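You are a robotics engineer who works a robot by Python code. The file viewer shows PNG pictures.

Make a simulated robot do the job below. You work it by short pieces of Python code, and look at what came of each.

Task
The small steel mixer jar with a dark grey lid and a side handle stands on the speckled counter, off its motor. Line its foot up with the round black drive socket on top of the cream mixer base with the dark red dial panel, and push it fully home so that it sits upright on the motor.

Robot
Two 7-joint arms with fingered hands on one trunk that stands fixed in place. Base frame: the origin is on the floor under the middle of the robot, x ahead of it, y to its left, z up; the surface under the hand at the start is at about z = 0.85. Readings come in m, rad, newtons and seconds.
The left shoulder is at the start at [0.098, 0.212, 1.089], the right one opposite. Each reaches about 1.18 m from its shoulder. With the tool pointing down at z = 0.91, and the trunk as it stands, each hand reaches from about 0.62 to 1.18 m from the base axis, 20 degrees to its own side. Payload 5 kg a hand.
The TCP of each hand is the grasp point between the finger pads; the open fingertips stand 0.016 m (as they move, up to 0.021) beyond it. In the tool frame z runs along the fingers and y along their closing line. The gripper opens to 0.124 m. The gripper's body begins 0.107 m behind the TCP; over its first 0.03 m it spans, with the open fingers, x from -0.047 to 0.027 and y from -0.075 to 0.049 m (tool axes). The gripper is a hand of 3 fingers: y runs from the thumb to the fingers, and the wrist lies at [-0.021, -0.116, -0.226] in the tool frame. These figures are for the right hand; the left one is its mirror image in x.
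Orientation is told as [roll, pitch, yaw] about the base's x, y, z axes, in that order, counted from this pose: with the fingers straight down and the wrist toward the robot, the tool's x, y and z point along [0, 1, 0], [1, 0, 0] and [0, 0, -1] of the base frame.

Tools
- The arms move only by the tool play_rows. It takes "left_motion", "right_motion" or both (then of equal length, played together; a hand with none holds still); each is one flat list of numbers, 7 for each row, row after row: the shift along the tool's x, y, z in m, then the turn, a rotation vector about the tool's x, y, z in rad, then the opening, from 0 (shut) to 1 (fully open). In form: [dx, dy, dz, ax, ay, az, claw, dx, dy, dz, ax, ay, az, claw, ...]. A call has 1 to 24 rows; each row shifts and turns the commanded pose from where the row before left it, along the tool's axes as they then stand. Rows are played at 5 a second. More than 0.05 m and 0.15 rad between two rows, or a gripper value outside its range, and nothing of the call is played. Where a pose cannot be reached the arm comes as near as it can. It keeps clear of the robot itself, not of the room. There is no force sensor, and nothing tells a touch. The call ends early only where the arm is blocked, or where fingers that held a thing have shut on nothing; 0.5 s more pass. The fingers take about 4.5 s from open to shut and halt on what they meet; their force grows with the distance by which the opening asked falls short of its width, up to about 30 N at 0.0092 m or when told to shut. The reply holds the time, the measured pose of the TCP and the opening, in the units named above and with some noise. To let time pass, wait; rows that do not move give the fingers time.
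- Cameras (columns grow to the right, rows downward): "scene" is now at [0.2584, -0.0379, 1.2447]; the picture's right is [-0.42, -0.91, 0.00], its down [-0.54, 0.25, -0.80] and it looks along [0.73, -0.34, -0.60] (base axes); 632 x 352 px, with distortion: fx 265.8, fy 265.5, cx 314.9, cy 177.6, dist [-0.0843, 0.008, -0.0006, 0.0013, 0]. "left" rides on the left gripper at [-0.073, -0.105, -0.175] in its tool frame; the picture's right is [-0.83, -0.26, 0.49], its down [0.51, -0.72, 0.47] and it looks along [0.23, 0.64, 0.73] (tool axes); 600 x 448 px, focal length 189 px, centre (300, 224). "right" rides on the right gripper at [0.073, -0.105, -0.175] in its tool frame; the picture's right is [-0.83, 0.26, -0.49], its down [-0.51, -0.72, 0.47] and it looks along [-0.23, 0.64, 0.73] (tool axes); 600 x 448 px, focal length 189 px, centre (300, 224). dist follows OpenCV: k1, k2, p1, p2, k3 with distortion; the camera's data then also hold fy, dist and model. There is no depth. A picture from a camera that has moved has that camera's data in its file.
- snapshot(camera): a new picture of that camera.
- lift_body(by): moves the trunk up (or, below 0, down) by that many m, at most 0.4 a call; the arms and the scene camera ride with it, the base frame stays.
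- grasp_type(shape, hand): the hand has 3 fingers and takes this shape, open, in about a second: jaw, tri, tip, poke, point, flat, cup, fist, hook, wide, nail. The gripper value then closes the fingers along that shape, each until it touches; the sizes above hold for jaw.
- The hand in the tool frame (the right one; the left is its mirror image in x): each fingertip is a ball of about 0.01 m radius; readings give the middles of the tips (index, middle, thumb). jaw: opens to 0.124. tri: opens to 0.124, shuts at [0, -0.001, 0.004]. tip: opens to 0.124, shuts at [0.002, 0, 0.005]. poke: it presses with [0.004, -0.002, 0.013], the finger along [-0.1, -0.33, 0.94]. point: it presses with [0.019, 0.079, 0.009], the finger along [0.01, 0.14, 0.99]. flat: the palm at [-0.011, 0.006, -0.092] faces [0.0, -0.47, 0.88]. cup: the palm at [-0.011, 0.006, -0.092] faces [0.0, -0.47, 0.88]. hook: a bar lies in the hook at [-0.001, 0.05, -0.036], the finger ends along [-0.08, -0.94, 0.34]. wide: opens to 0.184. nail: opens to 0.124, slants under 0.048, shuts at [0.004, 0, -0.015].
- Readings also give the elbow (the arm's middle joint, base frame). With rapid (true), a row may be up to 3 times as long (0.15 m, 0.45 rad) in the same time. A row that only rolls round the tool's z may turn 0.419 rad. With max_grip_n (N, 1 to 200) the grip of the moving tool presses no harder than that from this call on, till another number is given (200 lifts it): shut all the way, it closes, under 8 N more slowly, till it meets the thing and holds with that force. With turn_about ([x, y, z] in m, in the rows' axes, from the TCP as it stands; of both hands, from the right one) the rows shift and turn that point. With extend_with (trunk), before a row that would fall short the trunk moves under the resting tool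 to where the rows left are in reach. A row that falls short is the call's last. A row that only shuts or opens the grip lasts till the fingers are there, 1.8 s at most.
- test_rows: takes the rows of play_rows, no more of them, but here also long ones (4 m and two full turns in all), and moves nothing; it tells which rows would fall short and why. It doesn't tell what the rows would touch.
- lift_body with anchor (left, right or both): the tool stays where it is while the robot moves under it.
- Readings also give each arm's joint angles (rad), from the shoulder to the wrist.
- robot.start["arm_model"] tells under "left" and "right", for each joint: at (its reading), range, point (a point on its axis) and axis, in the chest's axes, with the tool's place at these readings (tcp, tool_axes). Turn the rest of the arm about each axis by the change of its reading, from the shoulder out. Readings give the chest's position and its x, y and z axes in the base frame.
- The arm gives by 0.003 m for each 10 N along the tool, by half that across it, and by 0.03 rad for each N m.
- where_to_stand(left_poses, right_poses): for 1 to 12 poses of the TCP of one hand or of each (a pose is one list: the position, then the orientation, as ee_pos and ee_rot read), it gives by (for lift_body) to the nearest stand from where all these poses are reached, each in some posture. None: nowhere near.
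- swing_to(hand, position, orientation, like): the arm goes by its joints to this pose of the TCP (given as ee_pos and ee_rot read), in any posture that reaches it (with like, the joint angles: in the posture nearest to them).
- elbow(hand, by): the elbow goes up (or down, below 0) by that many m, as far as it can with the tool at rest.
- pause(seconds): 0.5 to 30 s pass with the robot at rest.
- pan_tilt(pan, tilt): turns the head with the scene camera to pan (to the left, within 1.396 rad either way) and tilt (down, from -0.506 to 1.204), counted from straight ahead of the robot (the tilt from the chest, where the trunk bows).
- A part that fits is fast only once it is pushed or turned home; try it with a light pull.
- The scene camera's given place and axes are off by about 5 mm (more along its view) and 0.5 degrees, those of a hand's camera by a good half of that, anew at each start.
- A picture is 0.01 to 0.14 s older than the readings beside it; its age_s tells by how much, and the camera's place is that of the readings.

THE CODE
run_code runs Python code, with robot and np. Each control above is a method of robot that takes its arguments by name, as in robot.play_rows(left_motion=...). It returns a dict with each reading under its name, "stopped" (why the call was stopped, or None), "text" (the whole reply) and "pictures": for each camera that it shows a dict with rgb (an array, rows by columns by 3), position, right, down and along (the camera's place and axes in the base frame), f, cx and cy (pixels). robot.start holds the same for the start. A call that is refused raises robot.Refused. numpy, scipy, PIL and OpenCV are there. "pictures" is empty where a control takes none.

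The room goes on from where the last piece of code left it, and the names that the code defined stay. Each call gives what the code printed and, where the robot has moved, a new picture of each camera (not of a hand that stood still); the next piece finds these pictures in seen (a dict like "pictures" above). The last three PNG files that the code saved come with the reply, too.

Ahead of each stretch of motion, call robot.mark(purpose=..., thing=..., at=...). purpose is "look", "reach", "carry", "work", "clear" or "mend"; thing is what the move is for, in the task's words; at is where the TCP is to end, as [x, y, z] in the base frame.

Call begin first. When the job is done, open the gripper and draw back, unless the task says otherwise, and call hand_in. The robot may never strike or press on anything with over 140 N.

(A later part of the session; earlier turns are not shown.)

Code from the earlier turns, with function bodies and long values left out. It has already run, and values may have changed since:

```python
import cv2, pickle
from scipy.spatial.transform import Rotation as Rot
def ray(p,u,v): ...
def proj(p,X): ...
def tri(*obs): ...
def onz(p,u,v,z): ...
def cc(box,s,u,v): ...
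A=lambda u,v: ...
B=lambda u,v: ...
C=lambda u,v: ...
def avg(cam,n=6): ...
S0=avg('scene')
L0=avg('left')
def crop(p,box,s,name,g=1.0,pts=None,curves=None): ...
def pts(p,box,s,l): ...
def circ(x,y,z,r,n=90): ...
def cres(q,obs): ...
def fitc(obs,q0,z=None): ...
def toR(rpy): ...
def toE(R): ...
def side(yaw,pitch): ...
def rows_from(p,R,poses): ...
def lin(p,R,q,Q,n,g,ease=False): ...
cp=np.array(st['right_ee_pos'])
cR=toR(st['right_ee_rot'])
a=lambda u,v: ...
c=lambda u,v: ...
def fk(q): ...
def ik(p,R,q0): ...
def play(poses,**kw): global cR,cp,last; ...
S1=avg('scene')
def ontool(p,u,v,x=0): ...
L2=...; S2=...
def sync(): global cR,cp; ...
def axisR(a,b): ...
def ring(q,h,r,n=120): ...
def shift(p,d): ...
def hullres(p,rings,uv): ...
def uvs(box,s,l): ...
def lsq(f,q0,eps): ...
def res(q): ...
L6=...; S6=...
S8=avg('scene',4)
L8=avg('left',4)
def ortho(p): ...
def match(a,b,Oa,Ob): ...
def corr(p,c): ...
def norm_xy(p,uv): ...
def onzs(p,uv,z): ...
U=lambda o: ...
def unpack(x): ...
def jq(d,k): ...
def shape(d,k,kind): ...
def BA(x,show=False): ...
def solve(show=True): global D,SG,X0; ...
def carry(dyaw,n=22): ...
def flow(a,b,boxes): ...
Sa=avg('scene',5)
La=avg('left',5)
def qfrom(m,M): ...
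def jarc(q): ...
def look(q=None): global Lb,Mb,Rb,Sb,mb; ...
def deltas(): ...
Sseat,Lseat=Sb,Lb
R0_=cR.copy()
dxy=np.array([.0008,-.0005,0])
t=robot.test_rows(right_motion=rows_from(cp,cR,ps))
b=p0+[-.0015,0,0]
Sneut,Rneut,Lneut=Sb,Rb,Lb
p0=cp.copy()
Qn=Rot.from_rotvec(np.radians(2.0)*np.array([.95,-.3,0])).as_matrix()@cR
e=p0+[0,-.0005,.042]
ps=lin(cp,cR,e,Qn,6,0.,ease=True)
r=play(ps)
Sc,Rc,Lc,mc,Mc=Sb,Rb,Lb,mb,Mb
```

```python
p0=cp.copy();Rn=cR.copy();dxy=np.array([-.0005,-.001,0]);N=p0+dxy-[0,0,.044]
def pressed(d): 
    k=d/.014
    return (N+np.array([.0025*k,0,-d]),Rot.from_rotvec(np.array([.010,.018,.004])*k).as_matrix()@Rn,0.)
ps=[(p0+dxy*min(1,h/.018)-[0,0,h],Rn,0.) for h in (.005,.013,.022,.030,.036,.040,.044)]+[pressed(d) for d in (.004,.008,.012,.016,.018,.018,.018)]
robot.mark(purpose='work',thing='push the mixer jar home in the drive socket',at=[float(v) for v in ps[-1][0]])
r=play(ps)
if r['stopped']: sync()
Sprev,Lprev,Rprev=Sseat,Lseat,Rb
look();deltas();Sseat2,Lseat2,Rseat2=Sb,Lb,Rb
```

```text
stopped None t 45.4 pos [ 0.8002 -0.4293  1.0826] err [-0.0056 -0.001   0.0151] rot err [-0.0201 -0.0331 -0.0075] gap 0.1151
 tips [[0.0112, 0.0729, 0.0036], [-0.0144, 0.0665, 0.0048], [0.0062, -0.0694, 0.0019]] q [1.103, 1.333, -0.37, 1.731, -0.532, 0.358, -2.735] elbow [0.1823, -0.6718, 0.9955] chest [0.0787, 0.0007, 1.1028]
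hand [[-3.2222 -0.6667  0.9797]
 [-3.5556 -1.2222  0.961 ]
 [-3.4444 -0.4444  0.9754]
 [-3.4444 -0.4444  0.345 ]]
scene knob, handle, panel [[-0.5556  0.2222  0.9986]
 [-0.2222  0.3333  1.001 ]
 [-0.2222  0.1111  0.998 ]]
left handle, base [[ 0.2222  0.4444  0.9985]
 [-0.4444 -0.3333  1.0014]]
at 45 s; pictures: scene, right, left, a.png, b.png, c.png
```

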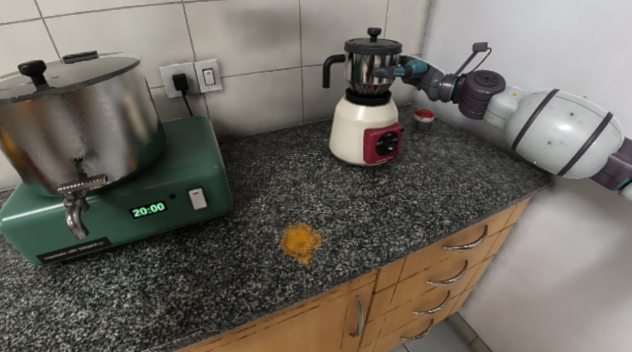

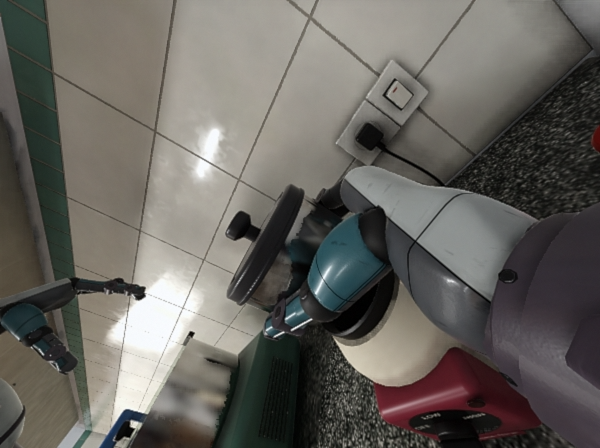

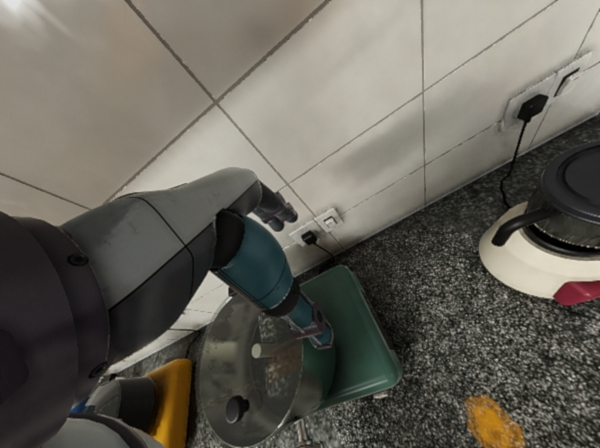

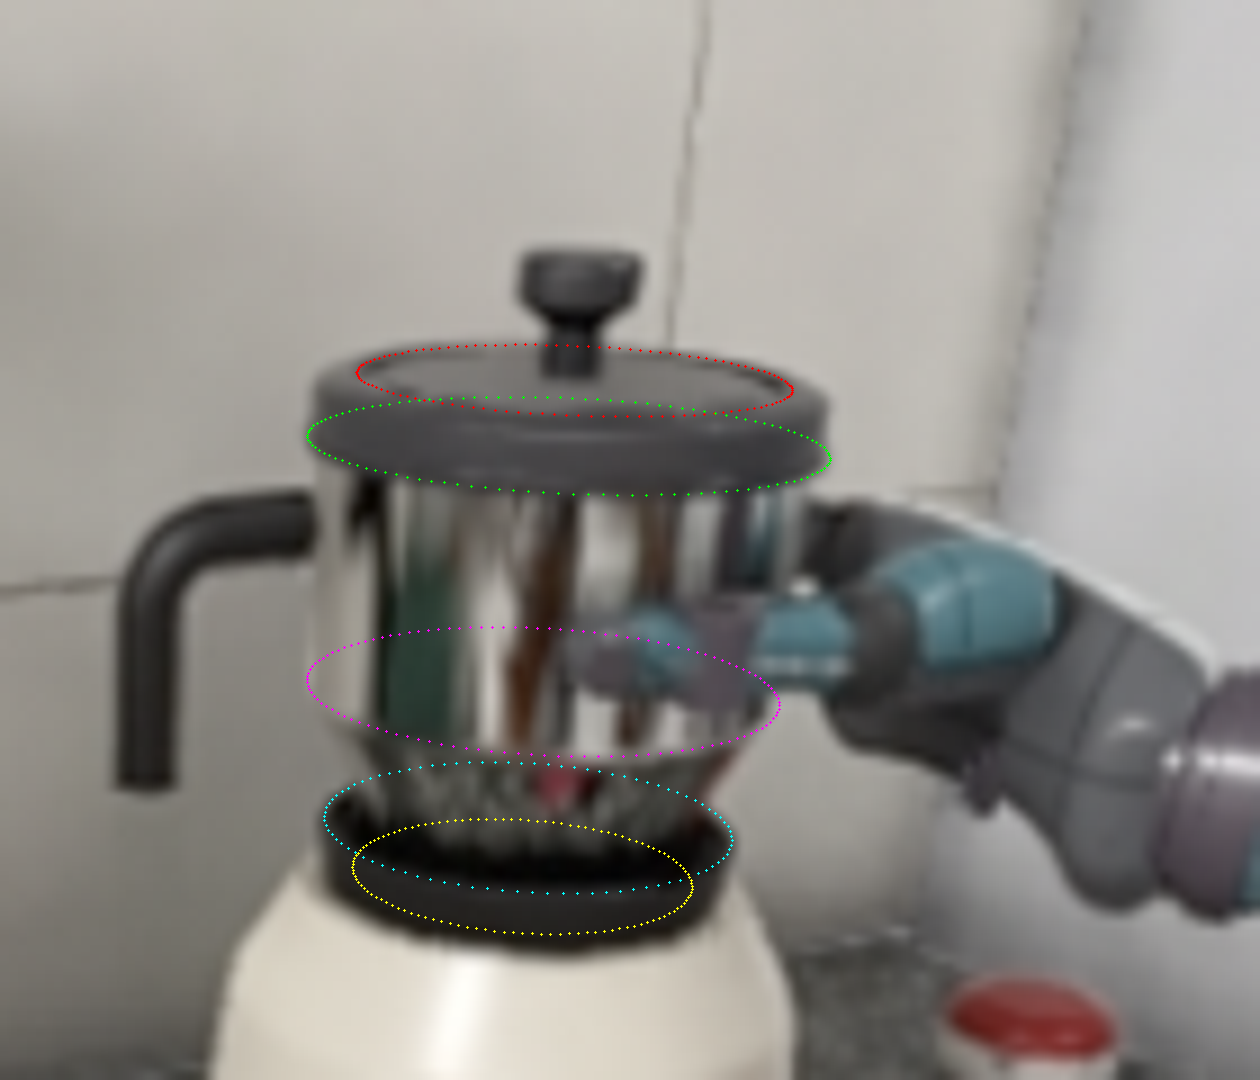

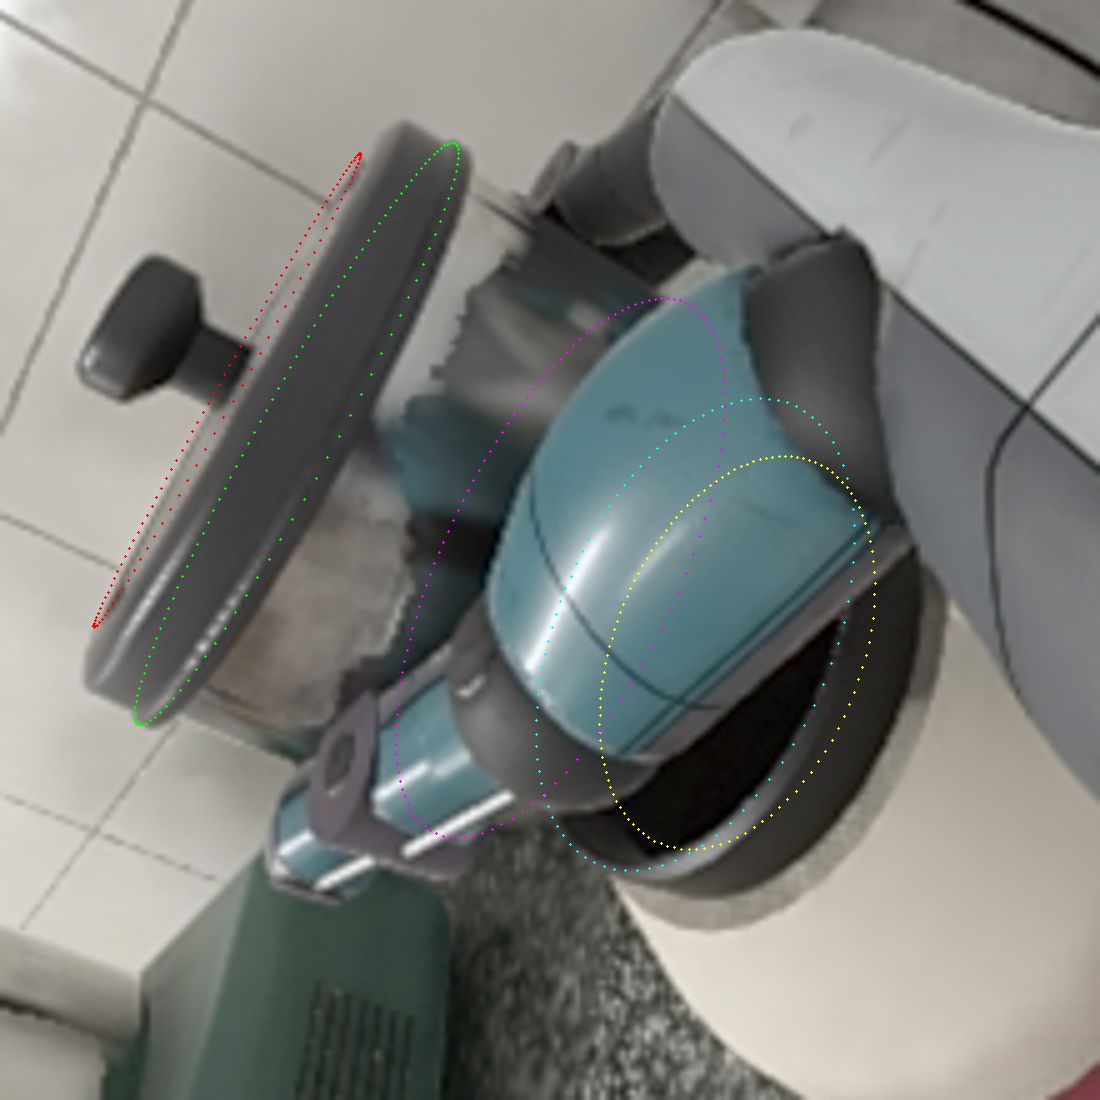

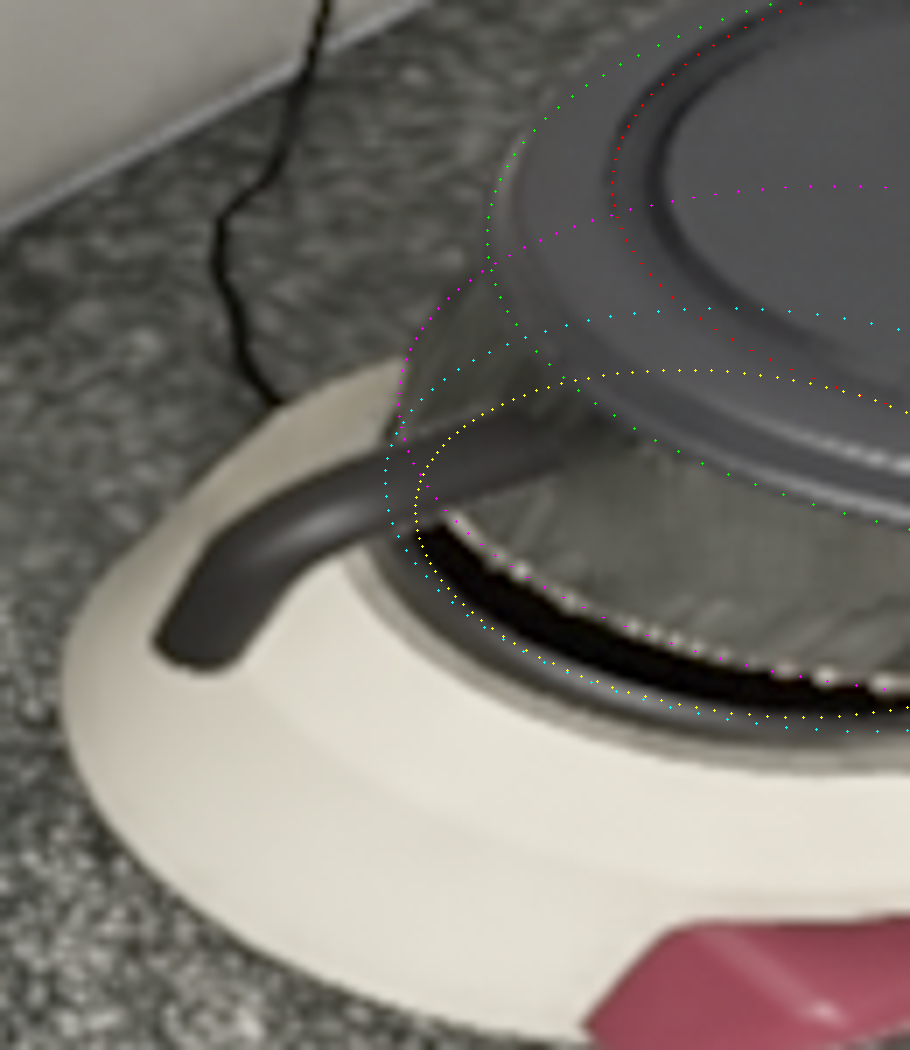

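```python
def reg(a,b,box):
    x0,y0,x1,y1=box
    A_=np.array(a['rgb'],np.float32).mean(2)[y0:y1,x0:x1].copy();B_=np.array(b['rgb'],np.float32).mean(2)[y0:y1,x0:x1].copy()
    W=np.eye(2,3,dtype=np.float32)
    _,W=cv2.findTransformECC(A_,B_,W,cv2.MOTION_TRANSLATION,(3,100,1e-6),None,3);return W[:,2]
for n,s,l in [('S1 open',S1,None),('S2 open',S2,L2),('S6 open',S6,L6),('S8 lifted',S8,L8),('Sa hover',Sa,La),('press1',Sseat,Lseat),('neutral',Sneut,Lneut),('hover2',Sc,Lc),('press3',Sseat2,Lseat2)]:
    print(n,reg(S0,s,(5,45,140,110)),reg(S0,s,(150,50,230,110)),reg(S0,s,(40,270,240,320)),None if l is None else reg(L0,l,(500,60,595,135)))
```

```text
S1 open [0.0545 0.0397] [ 0.0516 -0.0631] [ 0.0362 -0.0194] None
S2 open [0.6113 0.289 ] [0.1746 0.1402] [0.319  0.0764] [ 0.1942 -0.1218]
S6 open [0.4365 0.0923] [0.1233 0.0478] [ 0.223  -0.0367] [-0.0236 -0.0262]
S8 lifted [0.2176 0.1028] [0.0452 0.0216] [0.1378 0.093 ] [ 0.076  -0.0812]
Sa hover [0.1723 0.4789] [0.1033 0.1798] [0.2421 0.2512] [ 0.2474 -0.3311]
press1 [2.4548 1.1675] [0.7044 0.9353] [ 1.3158 -0.5836] [-1.2201  0.4248]
neutral [0.6817 0.4037] [0.243 0.24 ] [ 0.4192 -0.0452] [-0.1491  0.0695]
hover2 [0.2641 0.3268] [0.1354 0.1139] [0.2689 0.1526] [ 0.157  -0.3322]
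press3 [3.1289 1.5929] [0.84   1.3099] [ 1.5333 -0.7245] [-1.5915  0.5834]
at 45 s; pictures: none, as the robot has not moved
```

```python
pe,Re,_=pressed(.006)
ps=[pressed(.013),(pressed(.009)[0],pressed(.009)[1],1.),(pe,Re,1.),(pe,Re,1.),(pe,Re,1.)]
back=[]
for i in range(1,10):
    t=i/9;t=.4*t+.6*(3*t*t-2*t**3)
    back.append((pe+Re@np.array([0,-.045*t**3,-.13*t])+[0,0,.02*t*t],Re,1.))
t=robot.test_rows(right_motion=rows_from(cp,cR,ps+back));print(t['text'],'wrist',back[-1][0]+Re@[-.021,-.116,-.226])
robot.mark(purpose='clear',thing='small steel mixer jar',at=[float(v) for v in back[-1][0]])
r=play(ps)
if r['stopped']: sync()
elif r['right_finger_gap']>.165 and 'every row' in t['text']: play(back)
Sprev,Lprev,Rprev=Sseat2,Lseat2,Rseat2
look();deltas()
```

```text
every row is in reach
right fingertips at the last pose, as now bent (base frame): [[0.788, -0.559, 1.105], [0.781, -0.553, 1.081], [0.653, -0.512, 1.106]] wrist [ 0.5322 -0.7086  1.0696]
stopped None t 47.7 pos [ 0.8029 -0.431   1.0799] err [-0.0007 -0.0027  0.0004] rot err [-0.0052 -0.0029 -0.0021] gap 0.1834
 tips [[0.0075, 0.1013, -0.0202], [-0.016, 0.1026, -0.0177], [-0.0001, -0.1031, -0.0198]] q [1.108, 1.339, -0.382, 1.731, -0.538, 0.358, -2.716] elbow [0.185, -0.6759, 0.9961] chest [0.0819, -0.0004, 1.1026]
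stopped None t 50.5 pos [ 0.7193 -0.5373  1.0977] err [ 0.0017 -0.0017  0.0019] rot err [-0.0052 -0.0029 -0.0021] gap 0.1835
 tips [[0.0075, 0.1013, -0.0202], [-0.016, 0.1026, -0.0177], [-0.0001, -0.1031, -0.0198]] q [0.457, 1.257, 0.443, 1.702, -0.674, 0.644, -2.613] elbow [0.1093, -0.6714, 0.9545] chest [0.082, -0.0004, 1.1023]
hand [[ 8.3333 -6.2222  0.2326]
 [-8.3333 -8.3333  0.2472]
 [ 5.5556 -3.4444  0.7183]
 [ 0.6667 -8.3333  0.128 ]]
scene knob, handle, panel [[-0.2222 -1.4444  0.9952]
 [-0.4444 -0.8889  1.0014]
 [ 0.5556 -0.4444  0.9955]]
left handle, base [[0.3333 0.4444 0.9953]
 [1.4444 1.4444 0.9993]]
at 51 s; pictures: scene, right, left, a.png, b.png, c.png
```

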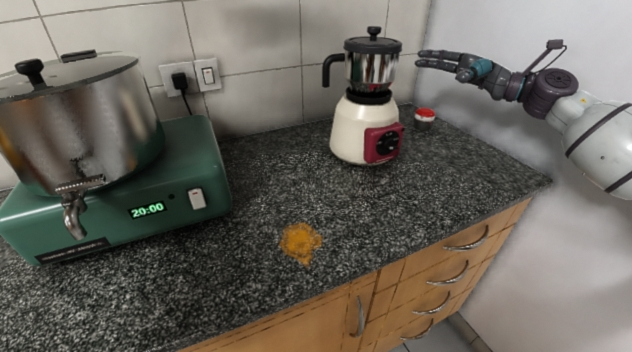

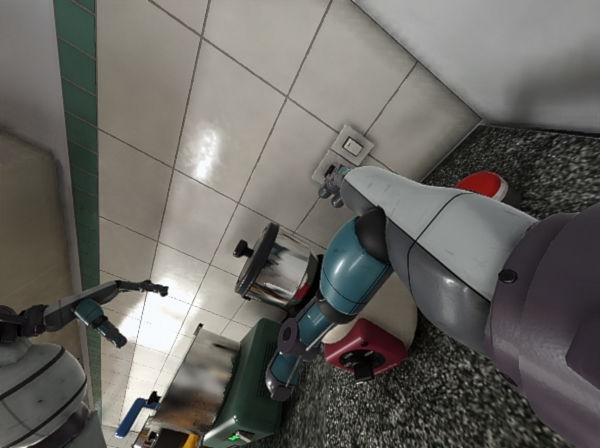

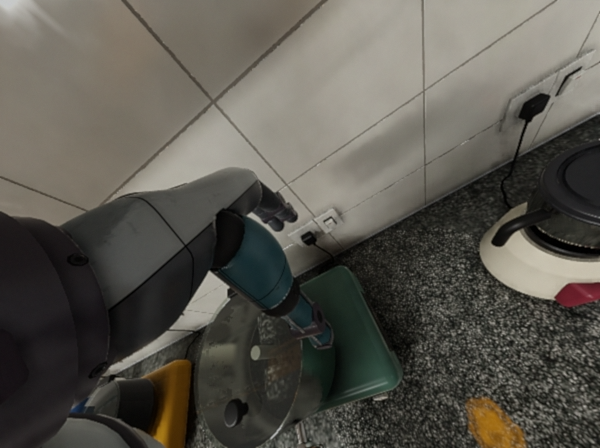

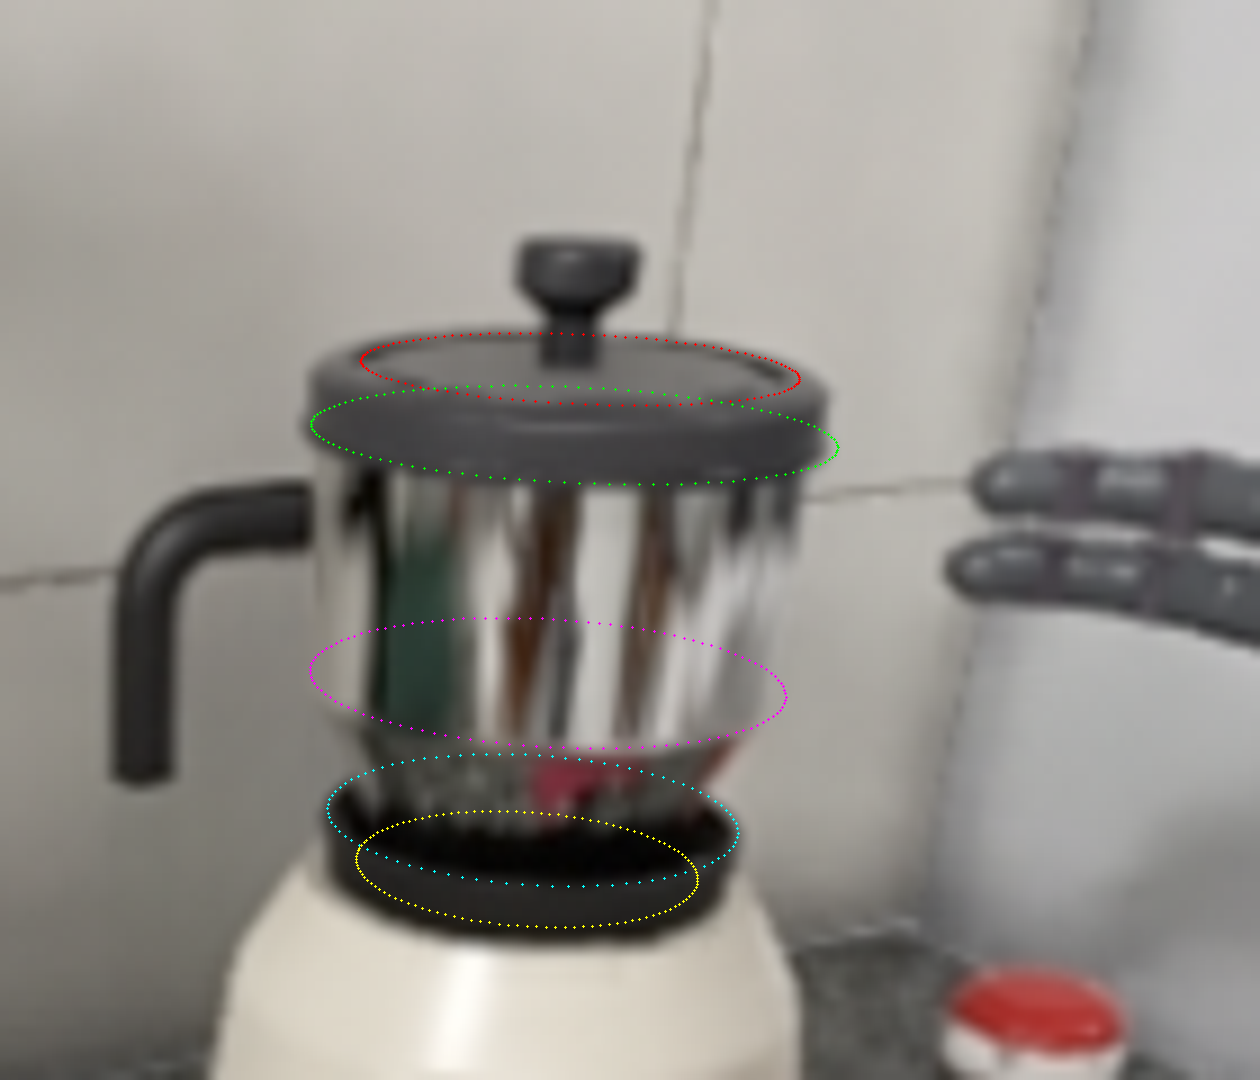

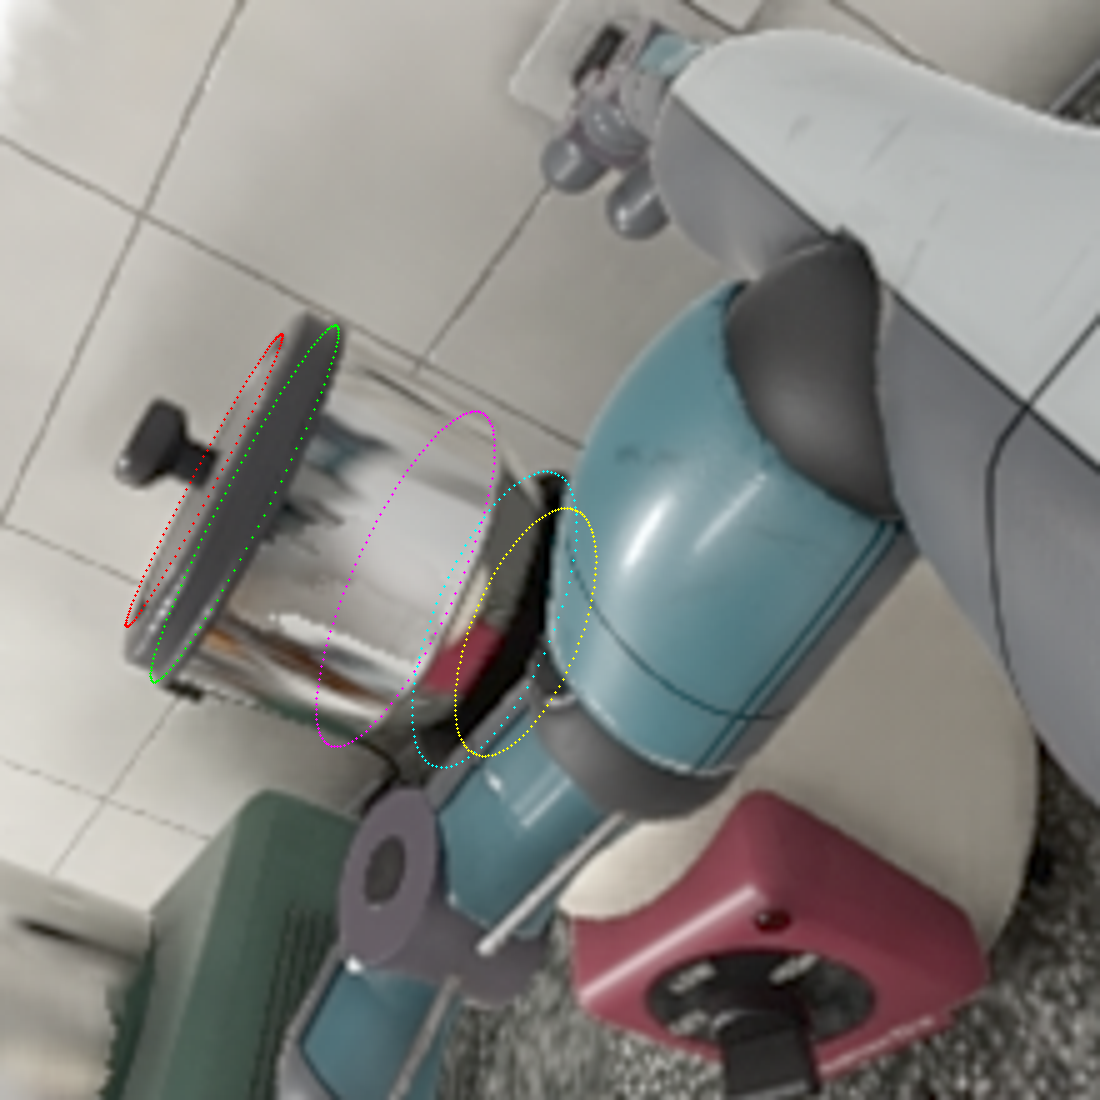

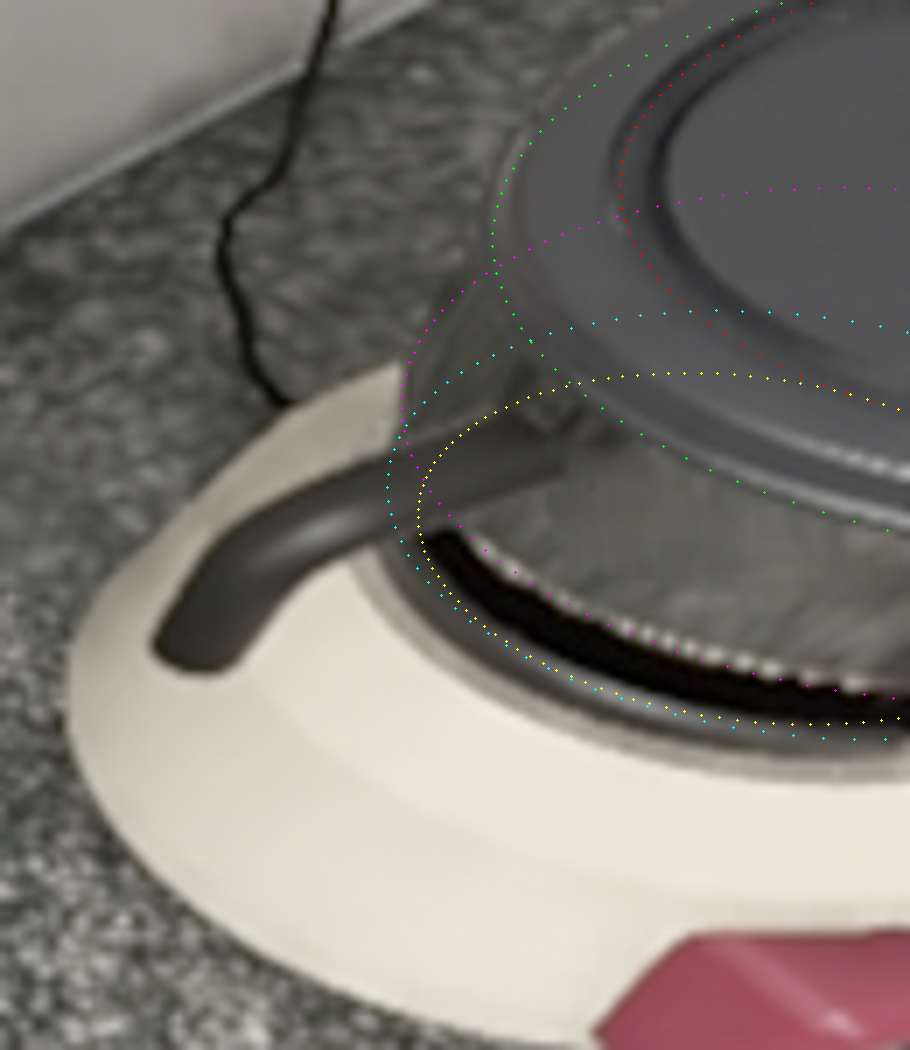

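Request:
hand_in()

```text
Handed in.
```

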